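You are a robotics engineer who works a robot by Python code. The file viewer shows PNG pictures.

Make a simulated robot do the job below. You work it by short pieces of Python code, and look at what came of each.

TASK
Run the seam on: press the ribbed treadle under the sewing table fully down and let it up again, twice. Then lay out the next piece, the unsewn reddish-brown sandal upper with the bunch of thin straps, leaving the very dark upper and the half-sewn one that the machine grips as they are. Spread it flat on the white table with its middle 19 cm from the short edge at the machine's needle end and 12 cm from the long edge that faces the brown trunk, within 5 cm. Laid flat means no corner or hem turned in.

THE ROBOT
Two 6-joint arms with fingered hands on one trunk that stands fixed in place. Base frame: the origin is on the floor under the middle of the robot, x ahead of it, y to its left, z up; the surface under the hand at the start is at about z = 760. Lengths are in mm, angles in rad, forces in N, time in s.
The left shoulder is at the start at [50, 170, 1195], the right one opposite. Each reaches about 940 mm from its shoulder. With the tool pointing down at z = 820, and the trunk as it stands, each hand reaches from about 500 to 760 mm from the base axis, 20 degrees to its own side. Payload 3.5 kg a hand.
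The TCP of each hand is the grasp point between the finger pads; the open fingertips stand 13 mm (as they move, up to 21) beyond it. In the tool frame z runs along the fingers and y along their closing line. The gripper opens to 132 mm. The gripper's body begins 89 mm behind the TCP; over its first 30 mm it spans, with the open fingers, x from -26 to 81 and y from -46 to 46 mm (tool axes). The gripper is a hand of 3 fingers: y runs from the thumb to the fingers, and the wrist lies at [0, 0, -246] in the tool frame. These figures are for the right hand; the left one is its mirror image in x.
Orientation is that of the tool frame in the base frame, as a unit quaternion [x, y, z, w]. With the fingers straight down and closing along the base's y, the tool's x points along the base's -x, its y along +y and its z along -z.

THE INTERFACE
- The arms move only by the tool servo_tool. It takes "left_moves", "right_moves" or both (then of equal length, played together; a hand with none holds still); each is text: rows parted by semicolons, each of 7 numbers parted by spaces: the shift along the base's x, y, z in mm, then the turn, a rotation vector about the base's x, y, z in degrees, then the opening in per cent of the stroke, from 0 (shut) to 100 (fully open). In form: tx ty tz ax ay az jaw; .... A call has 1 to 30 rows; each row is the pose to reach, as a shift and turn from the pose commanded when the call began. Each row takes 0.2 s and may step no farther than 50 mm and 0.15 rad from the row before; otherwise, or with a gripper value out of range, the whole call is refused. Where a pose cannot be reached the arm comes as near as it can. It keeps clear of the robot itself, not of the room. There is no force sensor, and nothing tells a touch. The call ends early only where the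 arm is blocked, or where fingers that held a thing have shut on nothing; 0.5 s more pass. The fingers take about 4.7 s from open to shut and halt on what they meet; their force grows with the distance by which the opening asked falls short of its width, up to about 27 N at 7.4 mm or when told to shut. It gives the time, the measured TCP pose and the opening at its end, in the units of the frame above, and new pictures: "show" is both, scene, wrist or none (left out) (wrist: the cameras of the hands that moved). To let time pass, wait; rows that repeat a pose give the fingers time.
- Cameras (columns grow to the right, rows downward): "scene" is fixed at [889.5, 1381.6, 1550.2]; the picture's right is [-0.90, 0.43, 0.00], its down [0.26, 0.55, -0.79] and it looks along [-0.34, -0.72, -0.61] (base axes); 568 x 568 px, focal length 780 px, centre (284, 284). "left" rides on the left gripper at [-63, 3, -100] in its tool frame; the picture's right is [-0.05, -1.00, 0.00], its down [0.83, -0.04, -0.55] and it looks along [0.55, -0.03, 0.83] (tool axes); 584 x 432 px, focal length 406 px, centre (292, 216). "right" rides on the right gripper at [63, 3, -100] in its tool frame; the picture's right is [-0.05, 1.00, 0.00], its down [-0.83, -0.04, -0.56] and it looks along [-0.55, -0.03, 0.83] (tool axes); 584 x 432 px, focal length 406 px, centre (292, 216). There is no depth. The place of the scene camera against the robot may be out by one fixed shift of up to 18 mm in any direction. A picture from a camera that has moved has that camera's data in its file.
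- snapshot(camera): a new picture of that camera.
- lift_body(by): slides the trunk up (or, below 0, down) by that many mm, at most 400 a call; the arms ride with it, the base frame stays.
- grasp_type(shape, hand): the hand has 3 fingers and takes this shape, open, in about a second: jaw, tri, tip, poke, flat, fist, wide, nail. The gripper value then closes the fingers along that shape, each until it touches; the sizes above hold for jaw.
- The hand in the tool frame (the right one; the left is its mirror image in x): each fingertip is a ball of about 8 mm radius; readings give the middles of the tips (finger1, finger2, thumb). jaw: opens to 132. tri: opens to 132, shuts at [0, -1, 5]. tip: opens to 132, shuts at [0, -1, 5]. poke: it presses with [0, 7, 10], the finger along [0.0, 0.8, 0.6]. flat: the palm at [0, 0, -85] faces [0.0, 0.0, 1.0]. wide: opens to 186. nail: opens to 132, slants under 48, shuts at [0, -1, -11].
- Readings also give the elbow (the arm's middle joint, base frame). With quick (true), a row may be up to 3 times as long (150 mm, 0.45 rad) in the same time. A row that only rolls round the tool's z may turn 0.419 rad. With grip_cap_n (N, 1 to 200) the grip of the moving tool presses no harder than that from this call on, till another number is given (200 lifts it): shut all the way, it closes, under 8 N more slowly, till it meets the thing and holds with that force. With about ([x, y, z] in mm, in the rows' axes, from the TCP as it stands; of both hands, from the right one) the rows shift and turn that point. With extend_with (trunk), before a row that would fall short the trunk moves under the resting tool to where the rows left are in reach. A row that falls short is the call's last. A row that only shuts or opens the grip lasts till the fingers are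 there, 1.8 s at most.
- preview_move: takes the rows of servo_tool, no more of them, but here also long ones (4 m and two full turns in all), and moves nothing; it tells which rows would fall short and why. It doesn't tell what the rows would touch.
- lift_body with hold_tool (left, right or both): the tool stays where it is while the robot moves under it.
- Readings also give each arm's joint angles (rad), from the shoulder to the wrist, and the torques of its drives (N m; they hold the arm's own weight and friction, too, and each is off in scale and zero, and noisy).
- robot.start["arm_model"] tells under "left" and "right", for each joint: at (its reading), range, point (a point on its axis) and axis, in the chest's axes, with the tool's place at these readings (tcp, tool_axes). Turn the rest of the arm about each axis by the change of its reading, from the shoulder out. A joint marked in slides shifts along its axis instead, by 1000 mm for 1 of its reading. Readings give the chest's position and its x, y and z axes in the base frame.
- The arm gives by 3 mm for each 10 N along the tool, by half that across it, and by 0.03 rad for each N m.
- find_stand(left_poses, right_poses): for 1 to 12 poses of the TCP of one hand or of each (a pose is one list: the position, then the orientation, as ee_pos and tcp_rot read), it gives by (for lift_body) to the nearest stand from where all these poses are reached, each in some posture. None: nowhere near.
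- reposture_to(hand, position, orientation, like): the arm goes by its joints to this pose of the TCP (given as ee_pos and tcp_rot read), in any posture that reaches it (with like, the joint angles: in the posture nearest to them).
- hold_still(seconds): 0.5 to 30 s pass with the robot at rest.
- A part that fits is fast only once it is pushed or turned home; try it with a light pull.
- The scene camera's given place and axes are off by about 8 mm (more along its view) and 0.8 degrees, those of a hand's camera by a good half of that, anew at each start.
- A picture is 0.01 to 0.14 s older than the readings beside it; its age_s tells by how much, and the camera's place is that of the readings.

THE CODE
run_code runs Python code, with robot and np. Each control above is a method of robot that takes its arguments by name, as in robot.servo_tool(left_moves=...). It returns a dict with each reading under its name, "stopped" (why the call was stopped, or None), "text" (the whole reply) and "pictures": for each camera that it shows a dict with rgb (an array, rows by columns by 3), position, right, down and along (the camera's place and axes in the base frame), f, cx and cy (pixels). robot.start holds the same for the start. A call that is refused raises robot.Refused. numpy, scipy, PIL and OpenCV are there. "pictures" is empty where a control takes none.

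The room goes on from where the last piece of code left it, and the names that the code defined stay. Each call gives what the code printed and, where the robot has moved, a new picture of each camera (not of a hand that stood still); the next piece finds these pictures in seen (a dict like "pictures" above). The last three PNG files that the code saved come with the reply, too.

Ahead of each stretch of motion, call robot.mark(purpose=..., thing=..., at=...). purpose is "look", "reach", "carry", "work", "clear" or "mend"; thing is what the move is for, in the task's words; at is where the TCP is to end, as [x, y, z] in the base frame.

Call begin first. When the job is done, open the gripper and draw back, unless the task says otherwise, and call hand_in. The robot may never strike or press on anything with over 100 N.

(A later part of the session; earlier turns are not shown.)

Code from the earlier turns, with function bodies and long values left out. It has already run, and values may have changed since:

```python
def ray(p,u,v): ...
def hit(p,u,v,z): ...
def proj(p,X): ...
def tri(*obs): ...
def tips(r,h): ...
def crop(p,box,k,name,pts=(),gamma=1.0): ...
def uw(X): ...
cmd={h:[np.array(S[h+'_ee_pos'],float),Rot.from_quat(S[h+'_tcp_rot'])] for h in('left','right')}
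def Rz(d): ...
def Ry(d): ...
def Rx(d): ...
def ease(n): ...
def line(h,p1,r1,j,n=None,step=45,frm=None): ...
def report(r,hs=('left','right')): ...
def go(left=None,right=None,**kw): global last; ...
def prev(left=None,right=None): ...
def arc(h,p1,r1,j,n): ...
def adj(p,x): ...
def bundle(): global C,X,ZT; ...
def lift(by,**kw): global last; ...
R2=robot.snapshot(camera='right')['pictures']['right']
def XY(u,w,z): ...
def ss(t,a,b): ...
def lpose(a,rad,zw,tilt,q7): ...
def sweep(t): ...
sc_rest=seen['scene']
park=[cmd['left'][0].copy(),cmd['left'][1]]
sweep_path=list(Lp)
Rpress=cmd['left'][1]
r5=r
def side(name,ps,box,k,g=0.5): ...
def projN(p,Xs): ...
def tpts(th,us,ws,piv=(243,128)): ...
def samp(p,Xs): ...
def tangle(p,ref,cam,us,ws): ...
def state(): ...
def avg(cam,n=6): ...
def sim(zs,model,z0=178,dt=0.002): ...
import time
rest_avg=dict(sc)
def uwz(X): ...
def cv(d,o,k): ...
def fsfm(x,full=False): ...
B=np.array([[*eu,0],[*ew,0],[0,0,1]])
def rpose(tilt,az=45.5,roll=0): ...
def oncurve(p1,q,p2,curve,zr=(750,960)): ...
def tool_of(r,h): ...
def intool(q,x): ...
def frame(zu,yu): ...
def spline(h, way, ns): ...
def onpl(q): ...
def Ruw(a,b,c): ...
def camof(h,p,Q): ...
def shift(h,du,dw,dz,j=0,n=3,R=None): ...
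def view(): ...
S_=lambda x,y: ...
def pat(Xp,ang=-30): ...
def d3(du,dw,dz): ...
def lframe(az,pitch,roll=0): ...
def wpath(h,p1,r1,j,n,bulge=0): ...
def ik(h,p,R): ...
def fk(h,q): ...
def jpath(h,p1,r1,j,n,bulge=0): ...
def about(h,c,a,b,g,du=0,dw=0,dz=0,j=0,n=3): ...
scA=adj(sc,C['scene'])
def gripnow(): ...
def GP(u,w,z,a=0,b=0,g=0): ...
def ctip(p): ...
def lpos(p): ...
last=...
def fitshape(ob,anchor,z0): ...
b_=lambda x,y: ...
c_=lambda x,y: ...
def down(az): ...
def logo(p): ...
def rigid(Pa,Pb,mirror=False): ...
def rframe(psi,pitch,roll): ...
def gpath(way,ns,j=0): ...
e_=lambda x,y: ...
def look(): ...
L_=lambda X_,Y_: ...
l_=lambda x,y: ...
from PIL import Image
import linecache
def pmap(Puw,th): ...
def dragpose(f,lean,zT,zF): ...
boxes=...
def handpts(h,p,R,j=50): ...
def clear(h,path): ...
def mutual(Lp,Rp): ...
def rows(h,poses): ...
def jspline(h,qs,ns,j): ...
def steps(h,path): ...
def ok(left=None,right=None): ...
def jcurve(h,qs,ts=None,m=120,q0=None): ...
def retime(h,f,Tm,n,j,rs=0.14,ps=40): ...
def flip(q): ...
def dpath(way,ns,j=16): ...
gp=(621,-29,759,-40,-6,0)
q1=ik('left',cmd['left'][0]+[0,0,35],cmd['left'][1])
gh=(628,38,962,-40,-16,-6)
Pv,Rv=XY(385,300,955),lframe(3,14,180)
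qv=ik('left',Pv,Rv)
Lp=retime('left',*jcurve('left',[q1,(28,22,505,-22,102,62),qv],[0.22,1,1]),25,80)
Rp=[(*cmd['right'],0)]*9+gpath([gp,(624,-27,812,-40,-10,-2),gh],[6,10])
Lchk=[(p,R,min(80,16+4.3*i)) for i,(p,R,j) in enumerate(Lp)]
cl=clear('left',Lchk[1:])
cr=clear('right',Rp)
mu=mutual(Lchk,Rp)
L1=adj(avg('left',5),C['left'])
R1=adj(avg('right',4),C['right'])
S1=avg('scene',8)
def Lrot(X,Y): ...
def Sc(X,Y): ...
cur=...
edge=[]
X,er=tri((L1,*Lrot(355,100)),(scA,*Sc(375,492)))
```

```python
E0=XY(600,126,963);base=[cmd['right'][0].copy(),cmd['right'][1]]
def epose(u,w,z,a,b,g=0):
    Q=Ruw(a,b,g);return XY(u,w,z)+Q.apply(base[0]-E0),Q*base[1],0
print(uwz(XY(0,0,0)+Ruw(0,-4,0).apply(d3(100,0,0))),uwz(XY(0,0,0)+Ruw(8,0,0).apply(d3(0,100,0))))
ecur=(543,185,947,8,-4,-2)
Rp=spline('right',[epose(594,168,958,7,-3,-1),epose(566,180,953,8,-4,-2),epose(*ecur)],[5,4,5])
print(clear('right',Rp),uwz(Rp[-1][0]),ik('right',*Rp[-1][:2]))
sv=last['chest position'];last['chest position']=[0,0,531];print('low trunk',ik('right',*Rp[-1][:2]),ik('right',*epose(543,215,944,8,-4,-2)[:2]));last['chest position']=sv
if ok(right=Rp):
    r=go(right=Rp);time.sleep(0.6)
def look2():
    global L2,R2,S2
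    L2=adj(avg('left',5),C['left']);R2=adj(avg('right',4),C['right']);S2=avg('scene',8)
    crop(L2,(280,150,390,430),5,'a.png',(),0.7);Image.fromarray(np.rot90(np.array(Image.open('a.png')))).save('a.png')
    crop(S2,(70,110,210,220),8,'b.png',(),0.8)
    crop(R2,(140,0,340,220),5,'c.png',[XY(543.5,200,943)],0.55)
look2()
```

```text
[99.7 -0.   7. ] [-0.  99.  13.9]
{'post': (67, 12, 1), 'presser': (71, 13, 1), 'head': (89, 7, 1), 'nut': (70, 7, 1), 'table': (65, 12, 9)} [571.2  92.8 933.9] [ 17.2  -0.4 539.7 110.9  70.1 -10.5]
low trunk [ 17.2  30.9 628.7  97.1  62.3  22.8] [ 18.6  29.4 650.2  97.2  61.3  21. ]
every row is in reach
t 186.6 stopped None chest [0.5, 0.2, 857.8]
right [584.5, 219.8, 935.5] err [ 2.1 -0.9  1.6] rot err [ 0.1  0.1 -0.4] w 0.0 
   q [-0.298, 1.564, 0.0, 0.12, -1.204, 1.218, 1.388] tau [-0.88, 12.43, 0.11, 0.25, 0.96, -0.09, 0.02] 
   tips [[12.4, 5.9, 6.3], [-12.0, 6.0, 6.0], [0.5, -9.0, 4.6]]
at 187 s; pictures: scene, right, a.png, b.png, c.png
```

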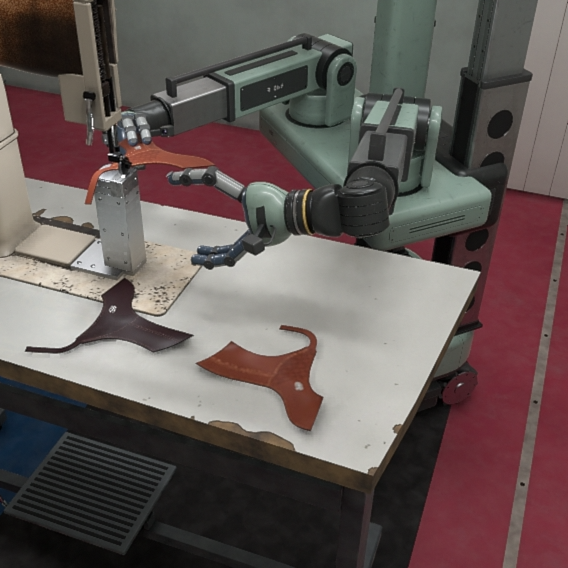

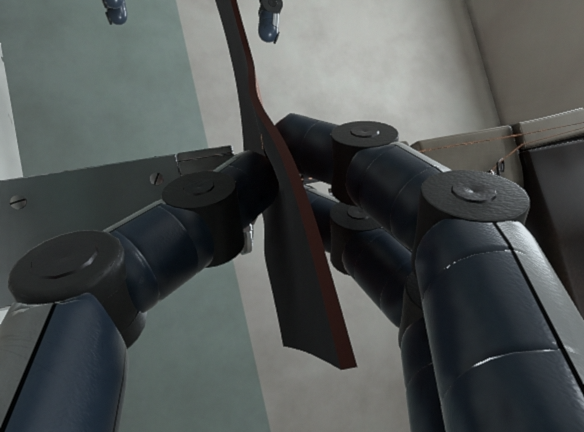

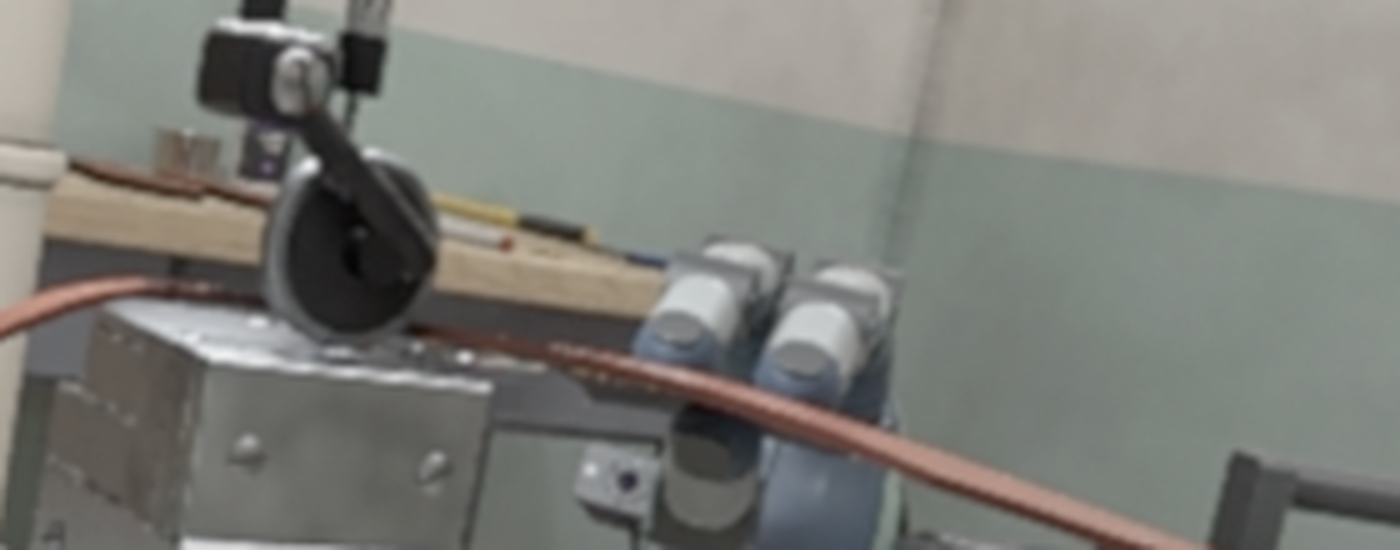

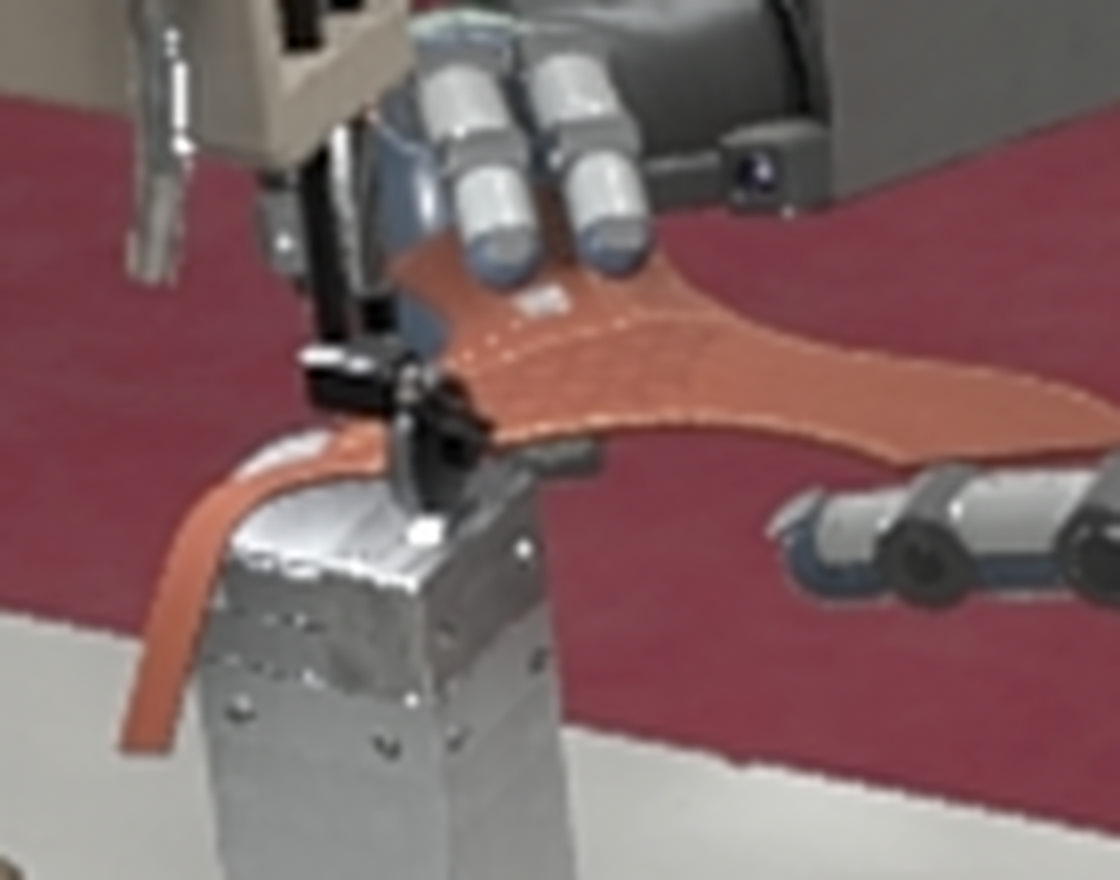

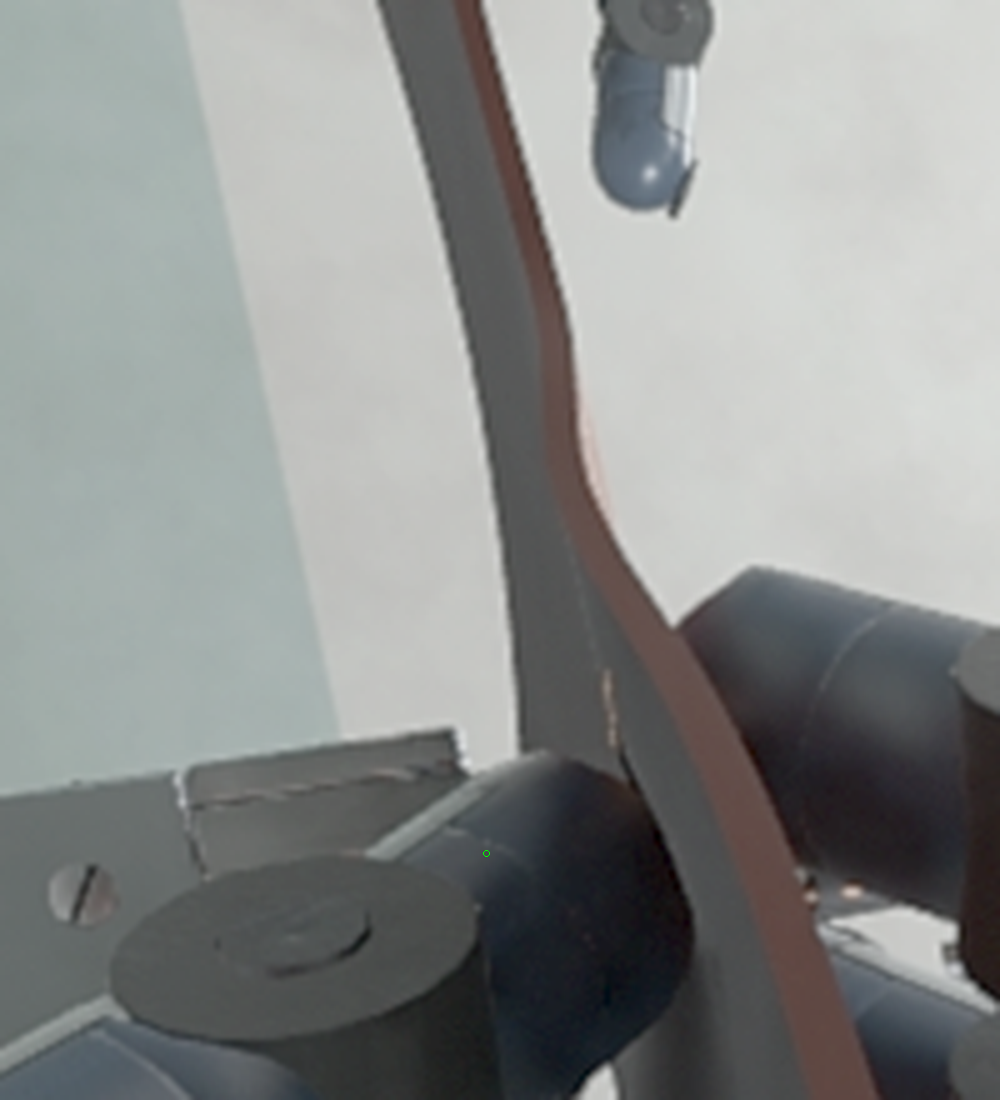

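```python
def Sc(X,Y): return (70+X/8,110+Y/8)
cur=[Lrot(*q) for q in [(1150,545),(1000,498),(900,461),(800,427),(700,391),(600,362),(500,346),(420,333),(265,299),(200,291),(130,290),(60,308),(0,333)]]
edge=[]
for q in [(900,463),(800,435),(700,424),(600,430),(540,438),(497,445),(385,472),(330,478),(280,492),(240,525),(215,590),(190,670)]:
    X,er=oncurve(scA,Sc(*q),L2,cur,zr=(880,1000));edge.append(X);print(q,uwz(X),er)
side('a.png',[rest_avg if isinstance(rest_avg,dict) else sc_rest,S2],(70,110,230,230),4.5,0.8)
crop(L2,(305,185,350,260),16,'b.png',[XY(543.5,w_,943) for w_ in(185,190,195,200)],0.6);Image.fromarray(np.rot90(np.array(Image.open('b.png')))).save('b.png')
```

```text
(900, 463) [465.3 157.2 946.5] 0.2
(800, 435) [488.4 153.7 946.2] 0.2
(700, 424) [507.3 159.  947.5] 0.0
(600, 430) [523.5 169.5 948.2] 0.2
(540, 438) [533.5 175.5 947.5] 0.1
(497, 445) [540.3 180.2 947. ] 0.1
(385, 472) [555.  197.7 947. ] 0.1
(330, 478) [563.9 203.2 946.8] 0.1
(280, 492) [571.  210.  945.8] 0.1
(240, 525) [573.3 221.4 944. ] 0.1
(215, 590) [570.6 236.6 938.5] 0.1
(190, 670) [570.6 248.4 927.5] 14.0
at 187 s; pictures: a.png, b.png
```

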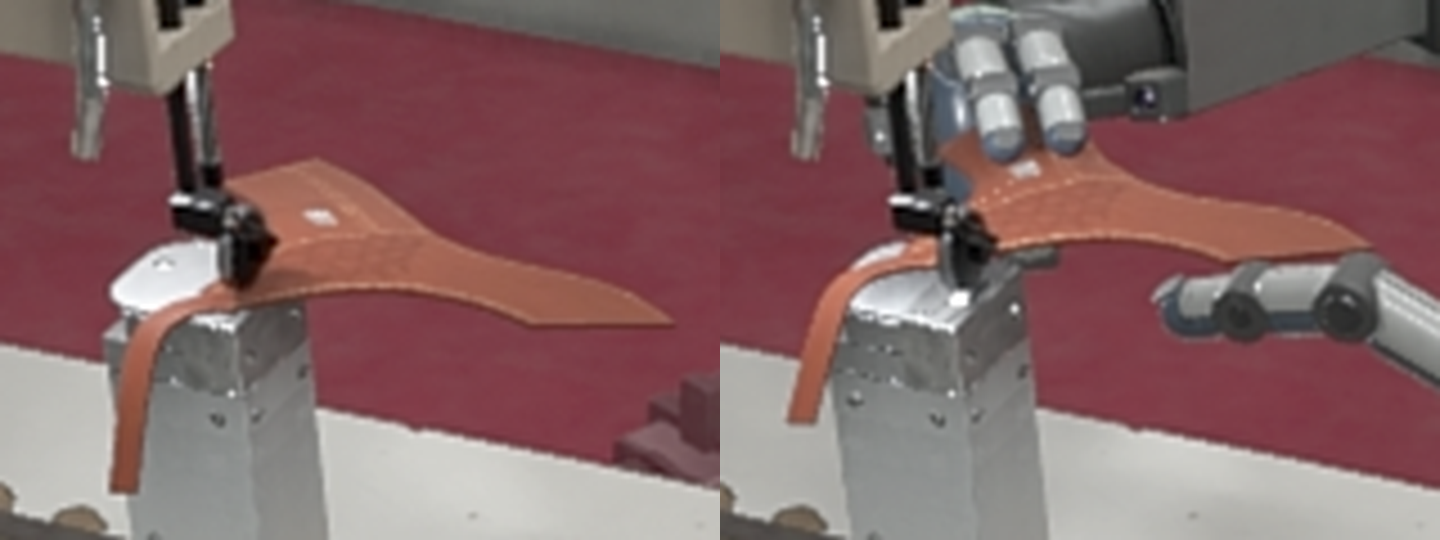

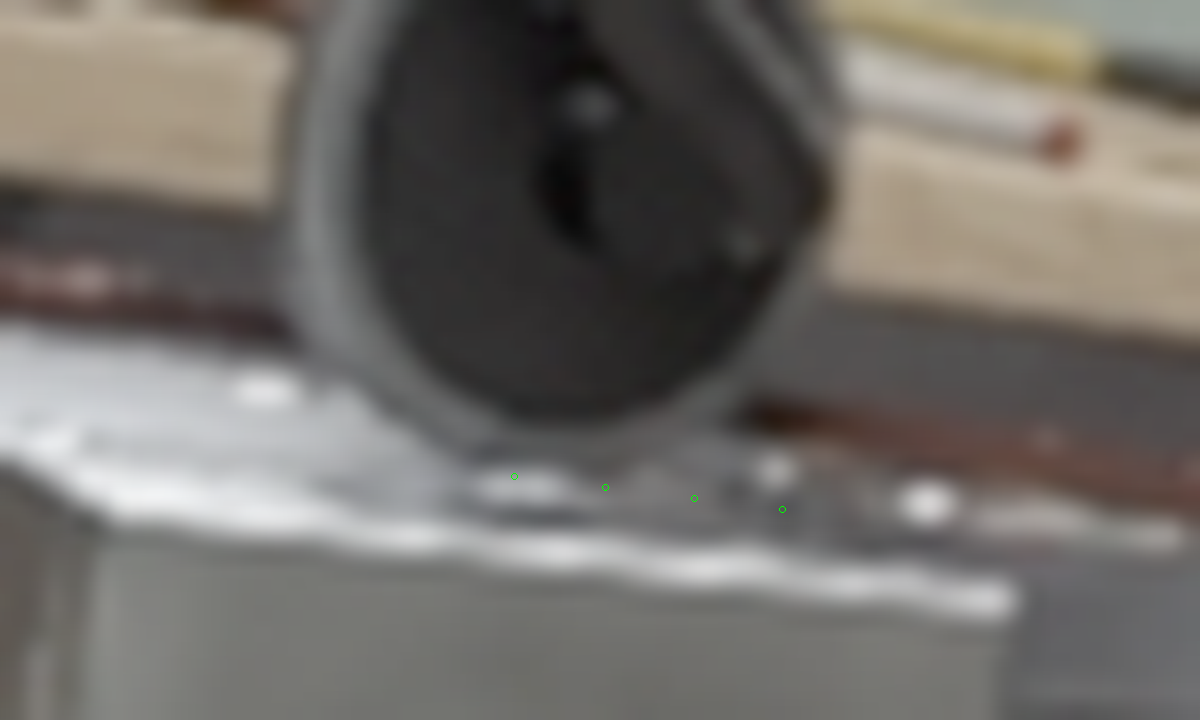

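```python
ecur=(540,187.5,942.5,8,-4,-2)
Rp=line('right',*epose(*ecur),n=3)
r=go(right=Rp);time.sleep(0.4);Sprev=S2;look2()
crop(L2,(305,185,350,260),16,'c.png',[XY(543.5,w_,943) for w_ in(185,190,195,200)],0.6);Image.fromarray(np.rot90(np.array(Image.open('c.png')))).save('c.png')
```

```text
t 187.5 stopped None chest [0.5, 0.2, 857.8]
right [585.5, 223.7, 930.7] err [ 3.5 -0.9  1.3] rot err [ 0.1  0.1 -0.4] w 0.0 
   q [-0.304, 1.557, 0.0, 0.12, -1.201, 1.216, 1.377] tau [-0.73, 12.46, 0.05, -0.25, 0.96, -0.07, 0.02] 
   tips [[12.4, 5.9, 6.3], [-12.0, 6.0, 6.0], [0.5, -9.0, 4.6]]
at 187 s; pictures: scene, right, a.png, b.png, c.png
```

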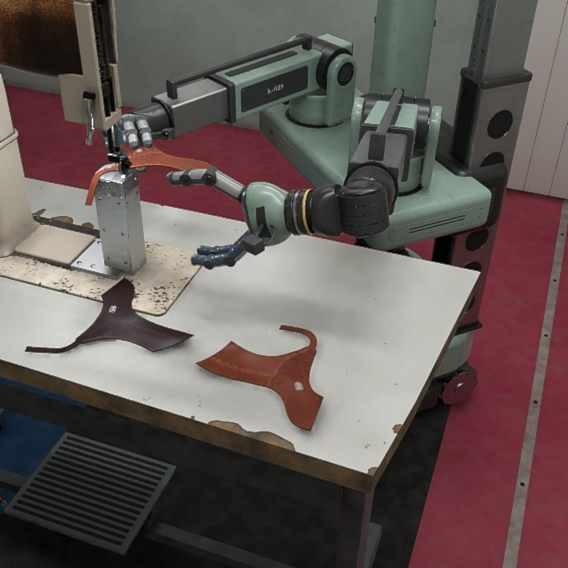

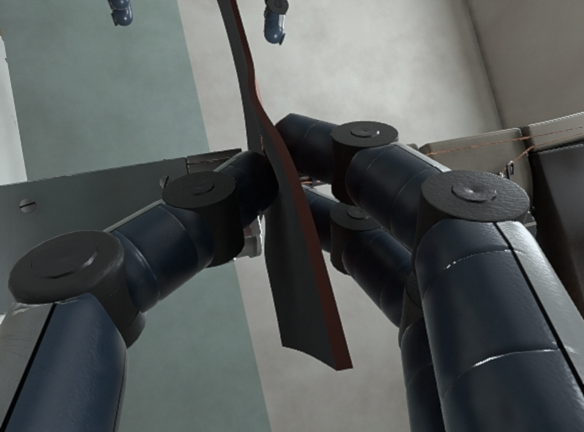

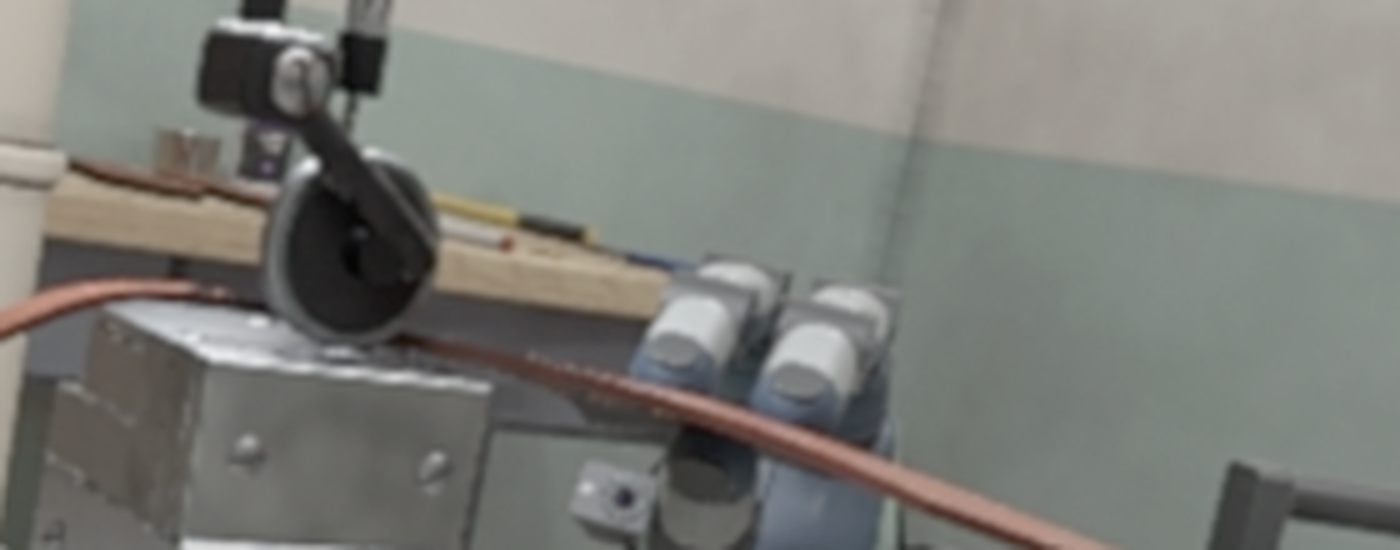

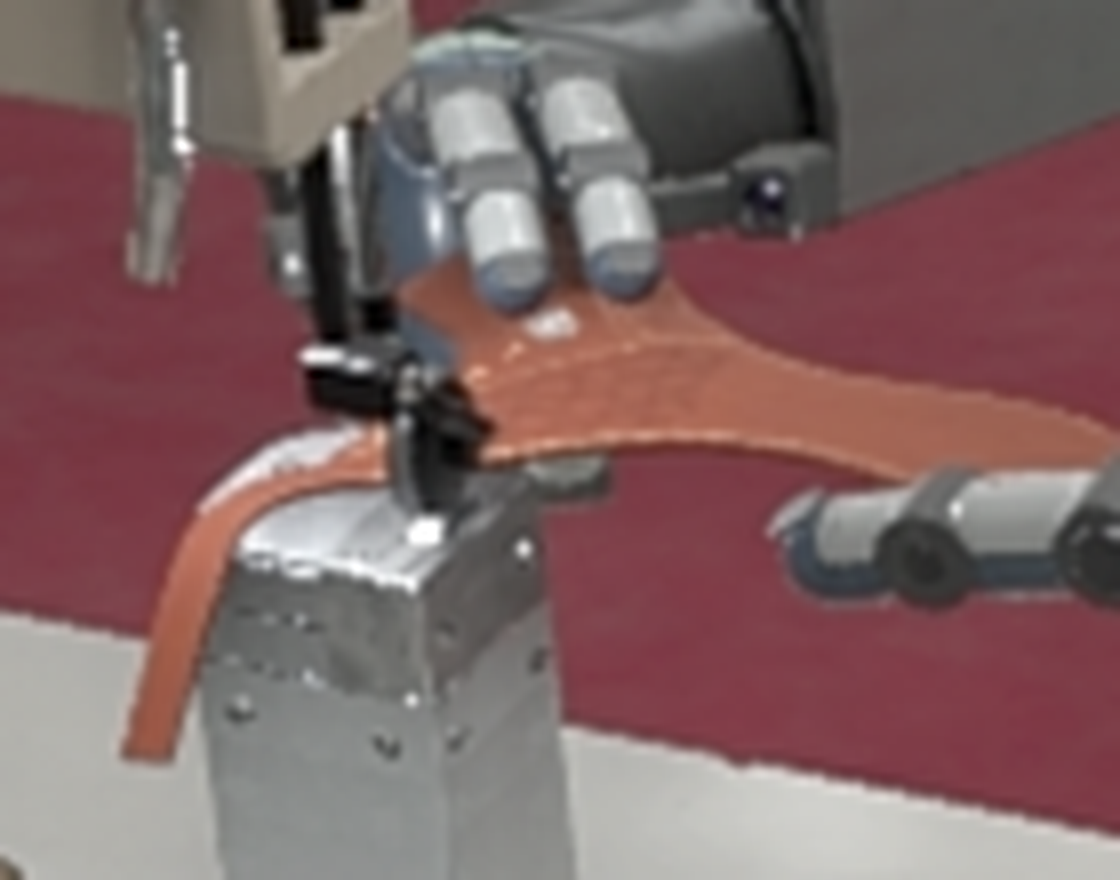

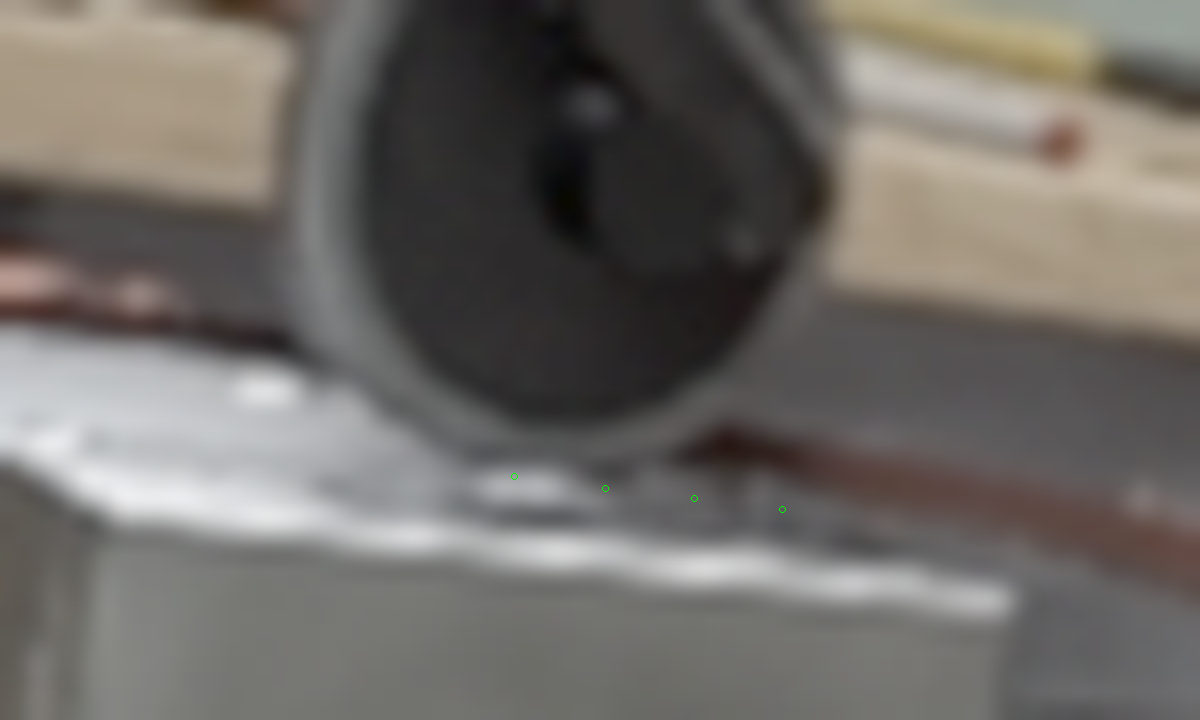

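```python
ecur=(540,188.5,941.3,7,-11,-2)
Rp=line('right',*epose(*ecur),n=4)
if ok(right=Rp): r=go(right=Rp);time.sleep(0.4);Sprev=S2;look2()
crop(L2,(305,185,350,260),16,'c.png',[XY(543.5,w_,943) for w_ in(185,190,195,200)],0.6);Image.fromarray(np.rot90(np.array(Image.open('c.png')))).save('c.png')
```

```text
every row is in reach
t 188.7 stopped None chest [0.5, 0.2, 857.8]
right [583.9, 225.2, 934.2] err [1.8 0.2 0.6] rot err [ 0.3  0.1 -0.2] w 0.0 
   q [-0.291, 1.602, 0.0, 0.122, -1.318, 1.213, 1.386] tau [0.01, 13.37, 0.22, 1.24, 0.9, -0.14, 0.11] 
   tips [[12.4, 5.9, 6.3], [-12.0, 6.0, 6.0], [0.5, -9.0, 4.6]]
at 189 s; pictures: scene, right, a.png, b.png, c.png
```

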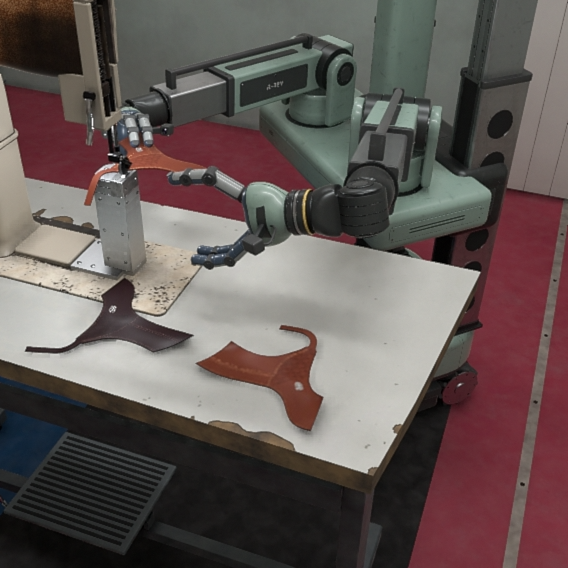

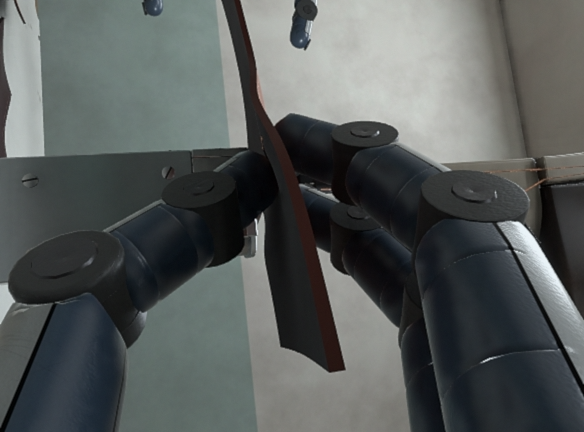

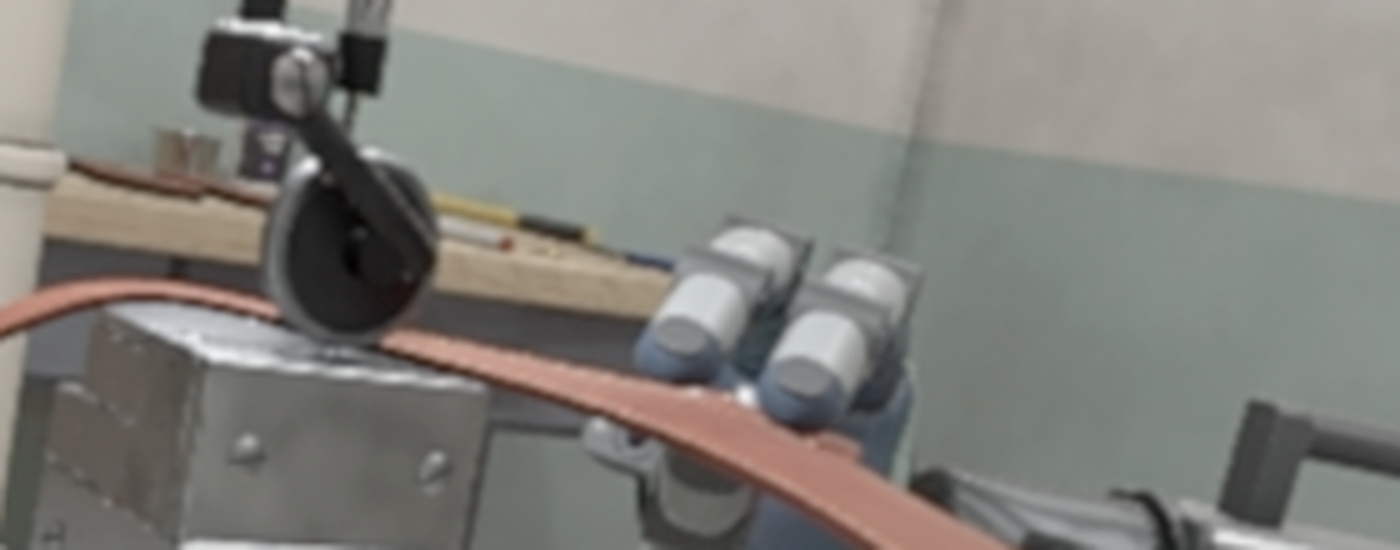

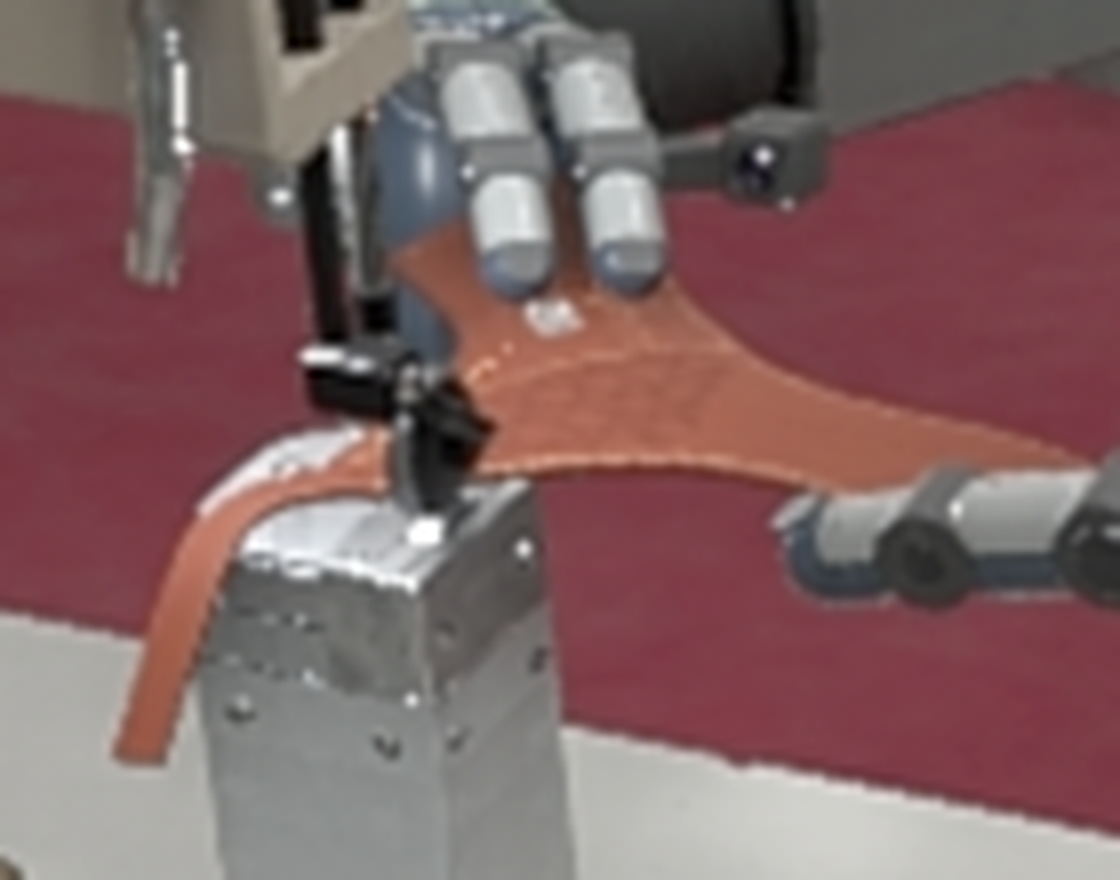

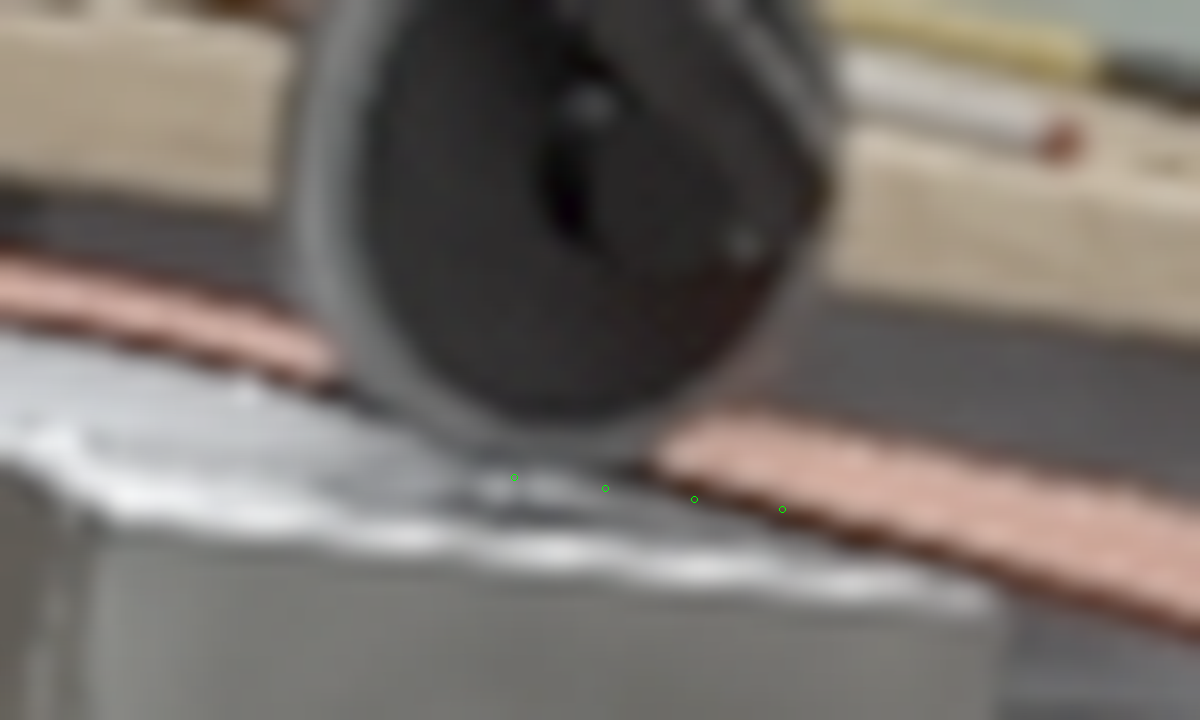

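```python
Sset=S2;Rset=R2;set_meas=np.array(last['right_ee_pos'])
cz=last['chest position'][2]
Ppark=np.array([park[0][0],park[0][1],cz-186]);qp=ik('left',Ppark,park[1]);print(qp)
Lp=retime('left',*jcurve('left',[(78,21,530,-45,102,35),(101,22,470,-5,110,83),qp],[1,1,0.55]),24,0)
print([uwz(a[0]) for a in Lp[::2]])
boxes['unsewn']=((155,255,761),(345,457,790))
Lchk=[(p,R,max(0,84-4.2*i)) for i,(p,R,j) in enumerate(Lp)]
cl=clear('left',Lchk);print(cl,steps('left',Lp))
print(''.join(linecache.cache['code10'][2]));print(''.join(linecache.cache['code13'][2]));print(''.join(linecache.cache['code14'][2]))
good=min(v[0] for v in cl.values())>30 and steps('left',Lp)[0]<49.5 and steps('left',Lp)[1]<0.149 and ok(Lp)
if good:
    robot.mark(purpose='mend',thing='ribbed treadle, to feed the half-sewn upper back under the roller',at=[float(x) for x in XY(614,324,175)])
    r=go(Lp)
```

```text
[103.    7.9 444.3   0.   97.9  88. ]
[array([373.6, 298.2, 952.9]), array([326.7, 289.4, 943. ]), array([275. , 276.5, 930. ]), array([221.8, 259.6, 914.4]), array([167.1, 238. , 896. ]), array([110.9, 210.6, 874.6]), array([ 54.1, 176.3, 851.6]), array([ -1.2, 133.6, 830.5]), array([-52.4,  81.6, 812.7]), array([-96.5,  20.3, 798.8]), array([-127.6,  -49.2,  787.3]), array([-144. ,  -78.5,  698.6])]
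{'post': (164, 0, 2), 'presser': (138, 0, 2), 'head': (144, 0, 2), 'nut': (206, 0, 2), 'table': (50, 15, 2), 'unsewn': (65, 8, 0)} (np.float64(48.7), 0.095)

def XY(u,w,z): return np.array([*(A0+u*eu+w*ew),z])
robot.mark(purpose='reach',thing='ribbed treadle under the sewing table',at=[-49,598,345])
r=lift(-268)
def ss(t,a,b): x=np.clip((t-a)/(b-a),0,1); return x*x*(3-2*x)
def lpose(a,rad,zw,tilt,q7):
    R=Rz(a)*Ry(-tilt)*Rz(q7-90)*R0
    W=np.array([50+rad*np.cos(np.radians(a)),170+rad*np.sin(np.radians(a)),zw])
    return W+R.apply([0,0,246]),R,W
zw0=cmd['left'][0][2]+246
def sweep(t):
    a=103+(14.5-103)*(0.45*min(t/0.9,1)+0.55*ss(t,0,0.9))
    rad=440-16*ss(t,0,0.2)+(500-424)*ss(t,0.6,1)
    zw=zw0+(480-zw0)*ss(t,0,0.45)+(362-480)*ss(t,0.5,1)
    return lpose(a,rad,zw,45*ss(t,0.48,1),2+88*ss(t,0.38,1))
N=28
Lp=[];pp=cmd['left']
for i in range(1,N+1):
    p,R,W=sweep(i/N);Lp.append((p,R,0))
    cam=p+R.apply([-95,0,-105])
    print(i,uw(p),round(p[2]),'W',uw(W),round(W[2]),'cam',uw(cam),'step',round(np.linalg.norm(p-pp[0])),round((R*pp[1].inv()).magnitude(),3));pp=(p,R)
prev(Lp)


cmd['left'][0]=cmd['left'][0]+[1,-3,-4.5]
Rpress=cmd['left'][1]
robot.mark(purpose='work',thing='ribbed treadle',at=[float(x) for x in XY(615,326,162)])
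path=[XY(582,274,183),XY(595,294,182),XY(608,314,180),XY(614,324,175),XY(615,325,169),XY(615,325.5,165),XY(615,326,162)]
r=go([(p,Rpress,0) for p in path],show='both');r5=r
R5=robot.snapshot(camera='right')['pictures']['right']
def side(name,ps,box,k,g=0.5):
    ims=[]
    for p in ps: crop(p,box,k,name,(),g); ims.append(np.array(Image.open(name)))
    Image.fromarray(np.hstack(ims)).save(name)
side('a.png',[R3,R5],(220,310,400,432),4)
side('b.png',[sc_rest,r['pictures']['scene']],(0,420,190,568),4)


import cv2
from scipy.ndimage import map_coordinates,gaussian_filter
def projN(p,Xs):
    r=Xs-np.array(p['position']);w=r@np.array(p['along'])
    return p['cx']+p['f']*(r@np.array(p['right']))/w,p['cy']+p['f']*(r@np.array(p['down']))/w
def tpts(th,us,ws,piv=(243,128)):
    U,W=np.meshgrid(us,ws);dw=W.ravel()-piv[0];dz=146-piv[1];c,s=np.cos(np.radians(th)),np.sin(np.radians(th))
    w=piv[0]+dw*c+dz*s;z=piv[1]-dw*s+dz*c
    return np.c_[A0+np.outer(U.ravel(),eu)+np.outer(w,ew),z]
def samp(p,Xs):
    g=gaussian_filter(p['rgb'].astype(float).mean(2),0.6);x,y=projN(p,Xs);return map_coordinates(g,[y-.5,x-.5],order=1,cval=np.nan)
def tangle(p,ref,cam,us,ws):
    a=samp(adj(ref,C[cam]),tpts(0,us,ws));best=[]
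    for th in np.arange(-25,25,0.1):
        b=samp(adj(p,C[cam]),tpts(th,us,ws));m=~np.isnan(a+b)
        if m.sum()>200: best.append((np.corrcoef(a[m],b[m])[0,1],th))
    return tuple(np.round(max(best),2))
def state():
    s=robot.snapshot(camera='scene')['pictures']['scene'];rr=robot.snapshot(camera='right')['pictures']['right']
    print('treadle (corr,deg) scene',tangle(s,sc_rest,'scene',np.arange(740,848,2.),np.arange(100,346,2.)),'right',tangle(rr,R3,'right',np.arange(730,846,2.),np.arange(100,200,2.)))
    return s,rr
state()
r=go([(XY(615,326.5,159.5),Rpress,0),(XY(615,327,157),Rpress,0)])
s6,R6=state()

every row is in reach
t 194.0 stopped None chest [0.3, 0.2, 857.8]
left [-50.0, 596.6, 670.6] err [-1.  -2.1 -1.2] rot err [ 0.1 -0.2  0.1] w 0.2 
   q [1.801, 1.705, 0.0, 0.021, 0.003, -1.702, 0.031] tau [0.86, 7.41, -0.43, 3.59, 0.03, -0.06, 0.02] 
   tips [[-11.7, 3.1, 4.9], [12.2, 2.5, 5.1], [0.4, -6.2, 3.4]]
at 194 s; pictures: scene, left
```

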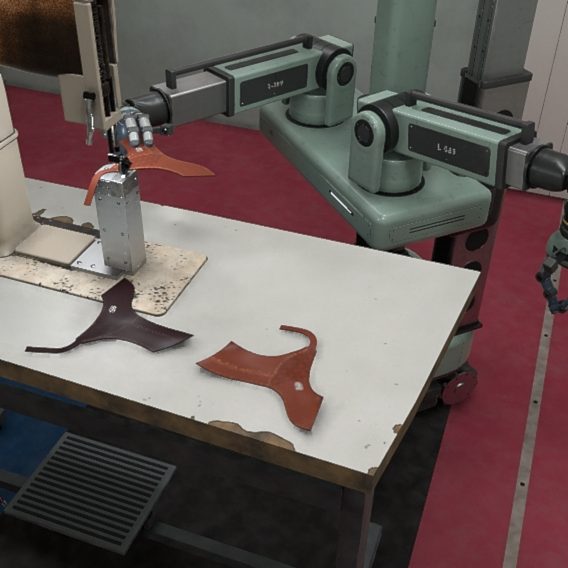

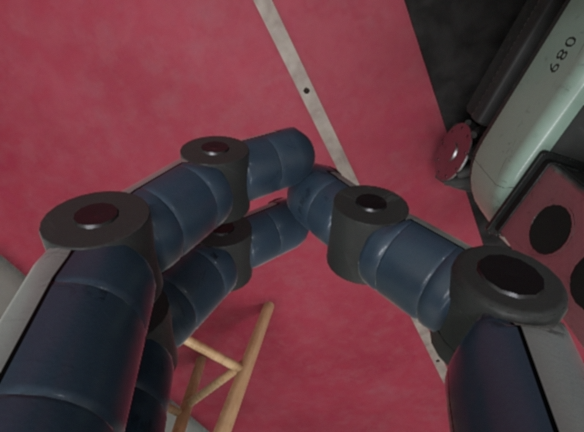

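```python
Sset=avg('scene',8)
r=lift(-325,hold_tool='right');print(r['text'] if r['stopped'] else '')
print('shift of right hand',B@(np.array(r['right_ee_pos'])-set_meas))
S3=avg('scene',8);side('a.png',[Sset,S3],(70,110,230,230),4.5,0.8)
```

```text
t 199.5 stopped None chest [-1.1, 1.2, 531.7]
left [-49.3, 596.5, 344.8] err [-0.3 -2.2 -0.9] rot err [ 0.3 -0.2  0.1] w 0.2 
   q [1.801, 1.707, 0.0, 0.021, 0.003, -1.702, 0.033] tau [0.92, 8.09, -0.74, 4.24, 0.09, -0.17, -0.01] 
   tips [[-11.7, 3.1, 4.9], [12.2, 2.5, 5.1], [0.4, -6.2, 3.4]]
right [584.7, 225.4, 936.3] err [2.6 0.4 2.7] rot err [ 0.2  0.  -0.2] w 0.0 
   q [-0.293, 2.138, 0.0, 0.222, -1.546, 1.136, 1.96] tau [-0.2, 13.38, 0.17, 13.72, 0.8, -0.62, 0.09] 
   tips [[12.4, 5.9, 6.3], [-12.0, 6.0, 6.0], [0.5, -9.0, 4.6]]

shift of right hand [0.4 0.7 2.1]
at 200 s; pictures: scene, left, a.png
```

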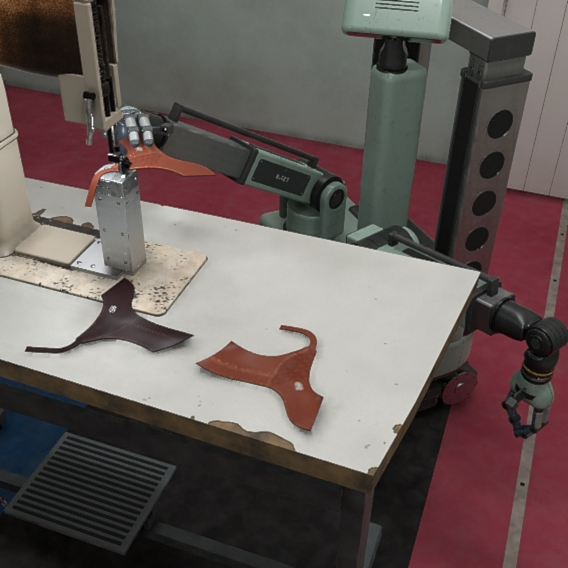

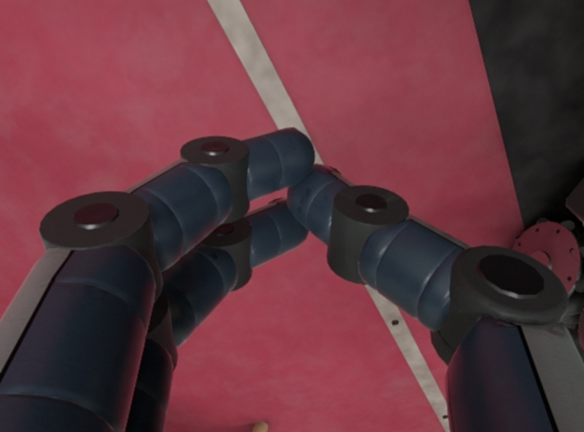

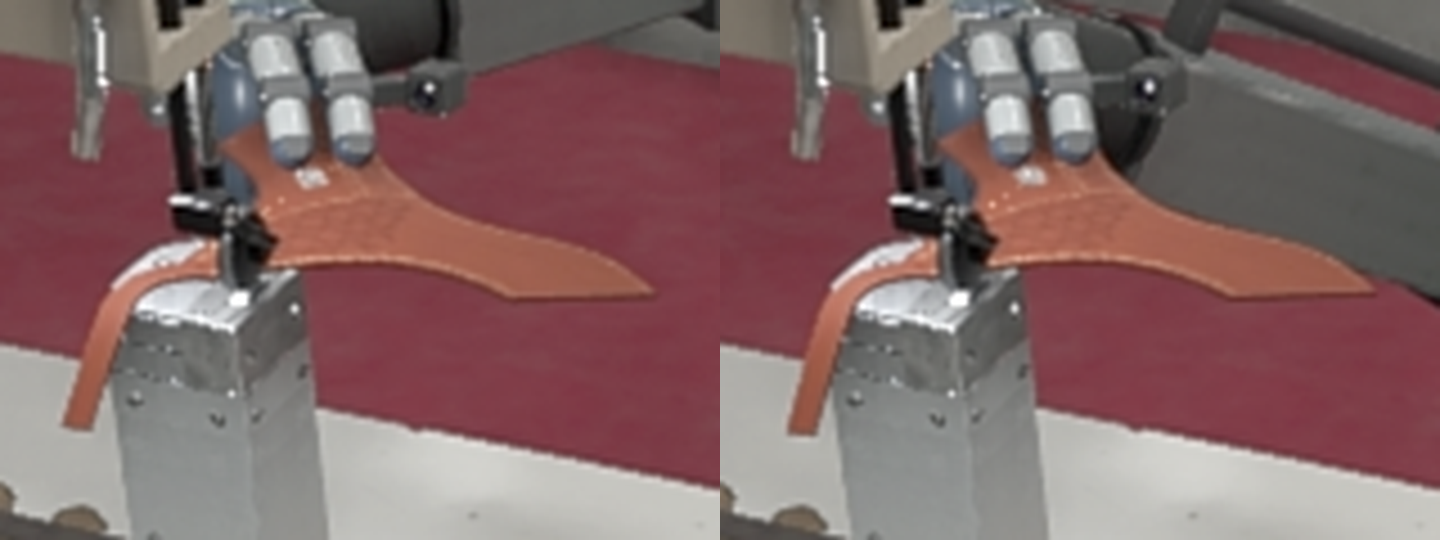

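```python
print('earlier at z=162:',uwz(r5['left_ee_pos']),r5['left_fingertips'],r5['chest position'],r5['left_joint torques'])
Lp=list(sweep_path[:26])+[(XY(586,277,196),Rpress,0),(XY(604,306,189),Rpress,0),(XY(613,322,180),Rpress,0),(XY(614,324,176),Rpress,0)]
ecur=(540,193,940.3,7,-11,-2)
Rp=[(*cmd['right'],0)]*26+line('right',*epose(*ecur),n=4)
print(steps('left',Lp),uwz(sweep_path[25][0]))
if steps('left',Lp)[0]<49.9 and ok(Lp,Rp):
    r=go(Lp,Rp);print(uwz(r['left_ee_pos']),'right moved',B@(np.array(r['right_ee_pos'])-set_meas))
    S4=avg('scene',8);side('a.png',[S3,S4],(70,110,230,230),4.5,0.8)
    print(tangle(S4,sc_rest,'scene',np.arange(740,848,2.),np.arange(100,346,2.)))
```

```text
earlier at z=162: [614.4 325.7 165.7] [[-12.3, 2.5, 4.5], [11.8, 2.0, 2.9], [-0.2, -6.2, 2.8]] [-0.5, -0.3, 531.4] [-0.47, 4.54, -0.64, -7.63, 0.37, -1.15, 0.04]
(np.float64(41.8), 0.113) [567.  249.5 187.7]
left hand would fall short: row 8 (row 8: joint 3 at its end (1 is at the shoulder); short by 22.0 mm and 0.052 rad; another posture of the arm reaches the last pose; with extend_with the robot looks for a place from which the rows are in reach)
at 200 s; pictures: scene
```

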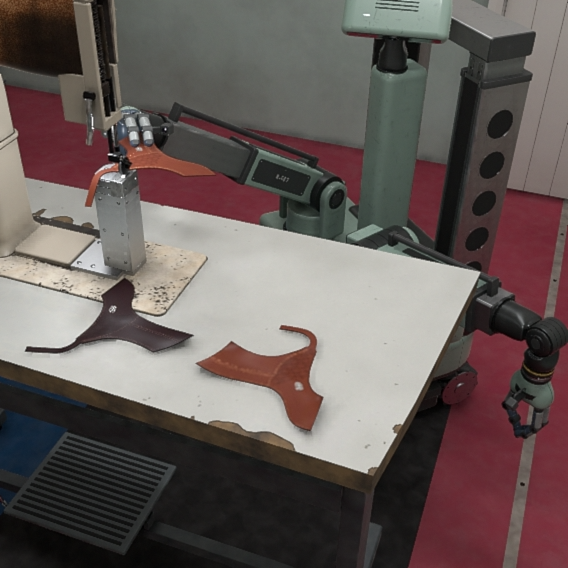

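```python
print([round(ik('left',p,R)[2]) for p,R,j in Lp])
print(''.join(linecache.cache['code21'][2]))
def widen(path,m):
    out=[]
    for p,R,j in path:
        q=ik('left',p,R)
        if q[2]<m: q[2]=m;p,R=fk('left',q)
        out.append((p,R,j))
    return out
Lp=widen(Lp,428);sweep2=list(Lp)
if steps('left',Lp)[0]<49.9 and ok(Lp,Rp):
    r=go(Lp,Rp);print(uwz(r['left_ee_pos']),'right moved',B@(np.array(r['right_ee_pos'])-set_meas))
    S4=avg('scene',8);side('a.png',[S3,S4],(70,110,230,230),4.5,0.8)
    print(tangle(S4,sc_rest,'scene',np.arange(740,848,2.),np.arange(100,346,2.)))
```

```text
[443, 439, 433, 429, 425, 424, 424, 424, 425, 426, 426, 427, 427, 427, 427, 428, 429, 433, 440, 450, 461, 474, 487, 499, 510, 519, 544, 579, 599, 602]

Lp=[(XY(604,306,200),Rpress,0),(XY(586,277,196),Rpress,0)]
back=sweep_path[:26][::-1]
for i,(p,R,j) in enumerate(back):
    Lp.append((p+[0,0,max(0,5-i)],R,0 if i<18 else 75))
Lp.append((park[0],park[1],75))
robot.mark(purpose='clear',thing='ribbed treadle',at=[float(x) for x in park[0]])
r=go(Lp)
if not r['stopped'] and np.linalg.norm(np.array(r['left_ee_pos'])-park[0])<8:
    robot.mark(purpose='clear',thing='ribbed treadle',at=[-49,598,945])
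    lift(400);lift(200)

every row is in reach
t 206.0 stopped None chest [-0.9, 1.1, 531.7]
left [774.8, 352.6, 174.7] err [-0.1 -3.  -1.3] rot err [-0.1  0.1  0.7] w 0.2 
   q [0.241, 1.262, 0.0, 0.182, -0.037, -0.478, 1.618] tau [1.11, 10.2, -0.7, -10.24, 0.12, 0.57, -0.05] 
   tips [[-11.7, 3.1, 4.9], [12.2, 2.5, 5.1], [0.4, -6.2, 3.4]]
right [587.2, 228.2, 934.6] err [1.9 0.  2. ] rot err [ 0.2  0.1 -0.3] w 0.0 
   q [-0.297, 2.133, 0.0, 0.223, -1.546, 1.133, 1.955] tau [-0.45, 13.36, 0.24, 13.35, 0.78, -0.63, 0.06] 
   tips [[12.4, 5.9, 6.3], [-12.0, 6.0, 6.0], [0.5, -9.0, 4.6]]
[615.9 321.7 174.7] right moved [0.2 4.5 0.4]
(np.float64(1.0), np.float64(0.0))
at 206 s; pictures: scene, left, a.png
```

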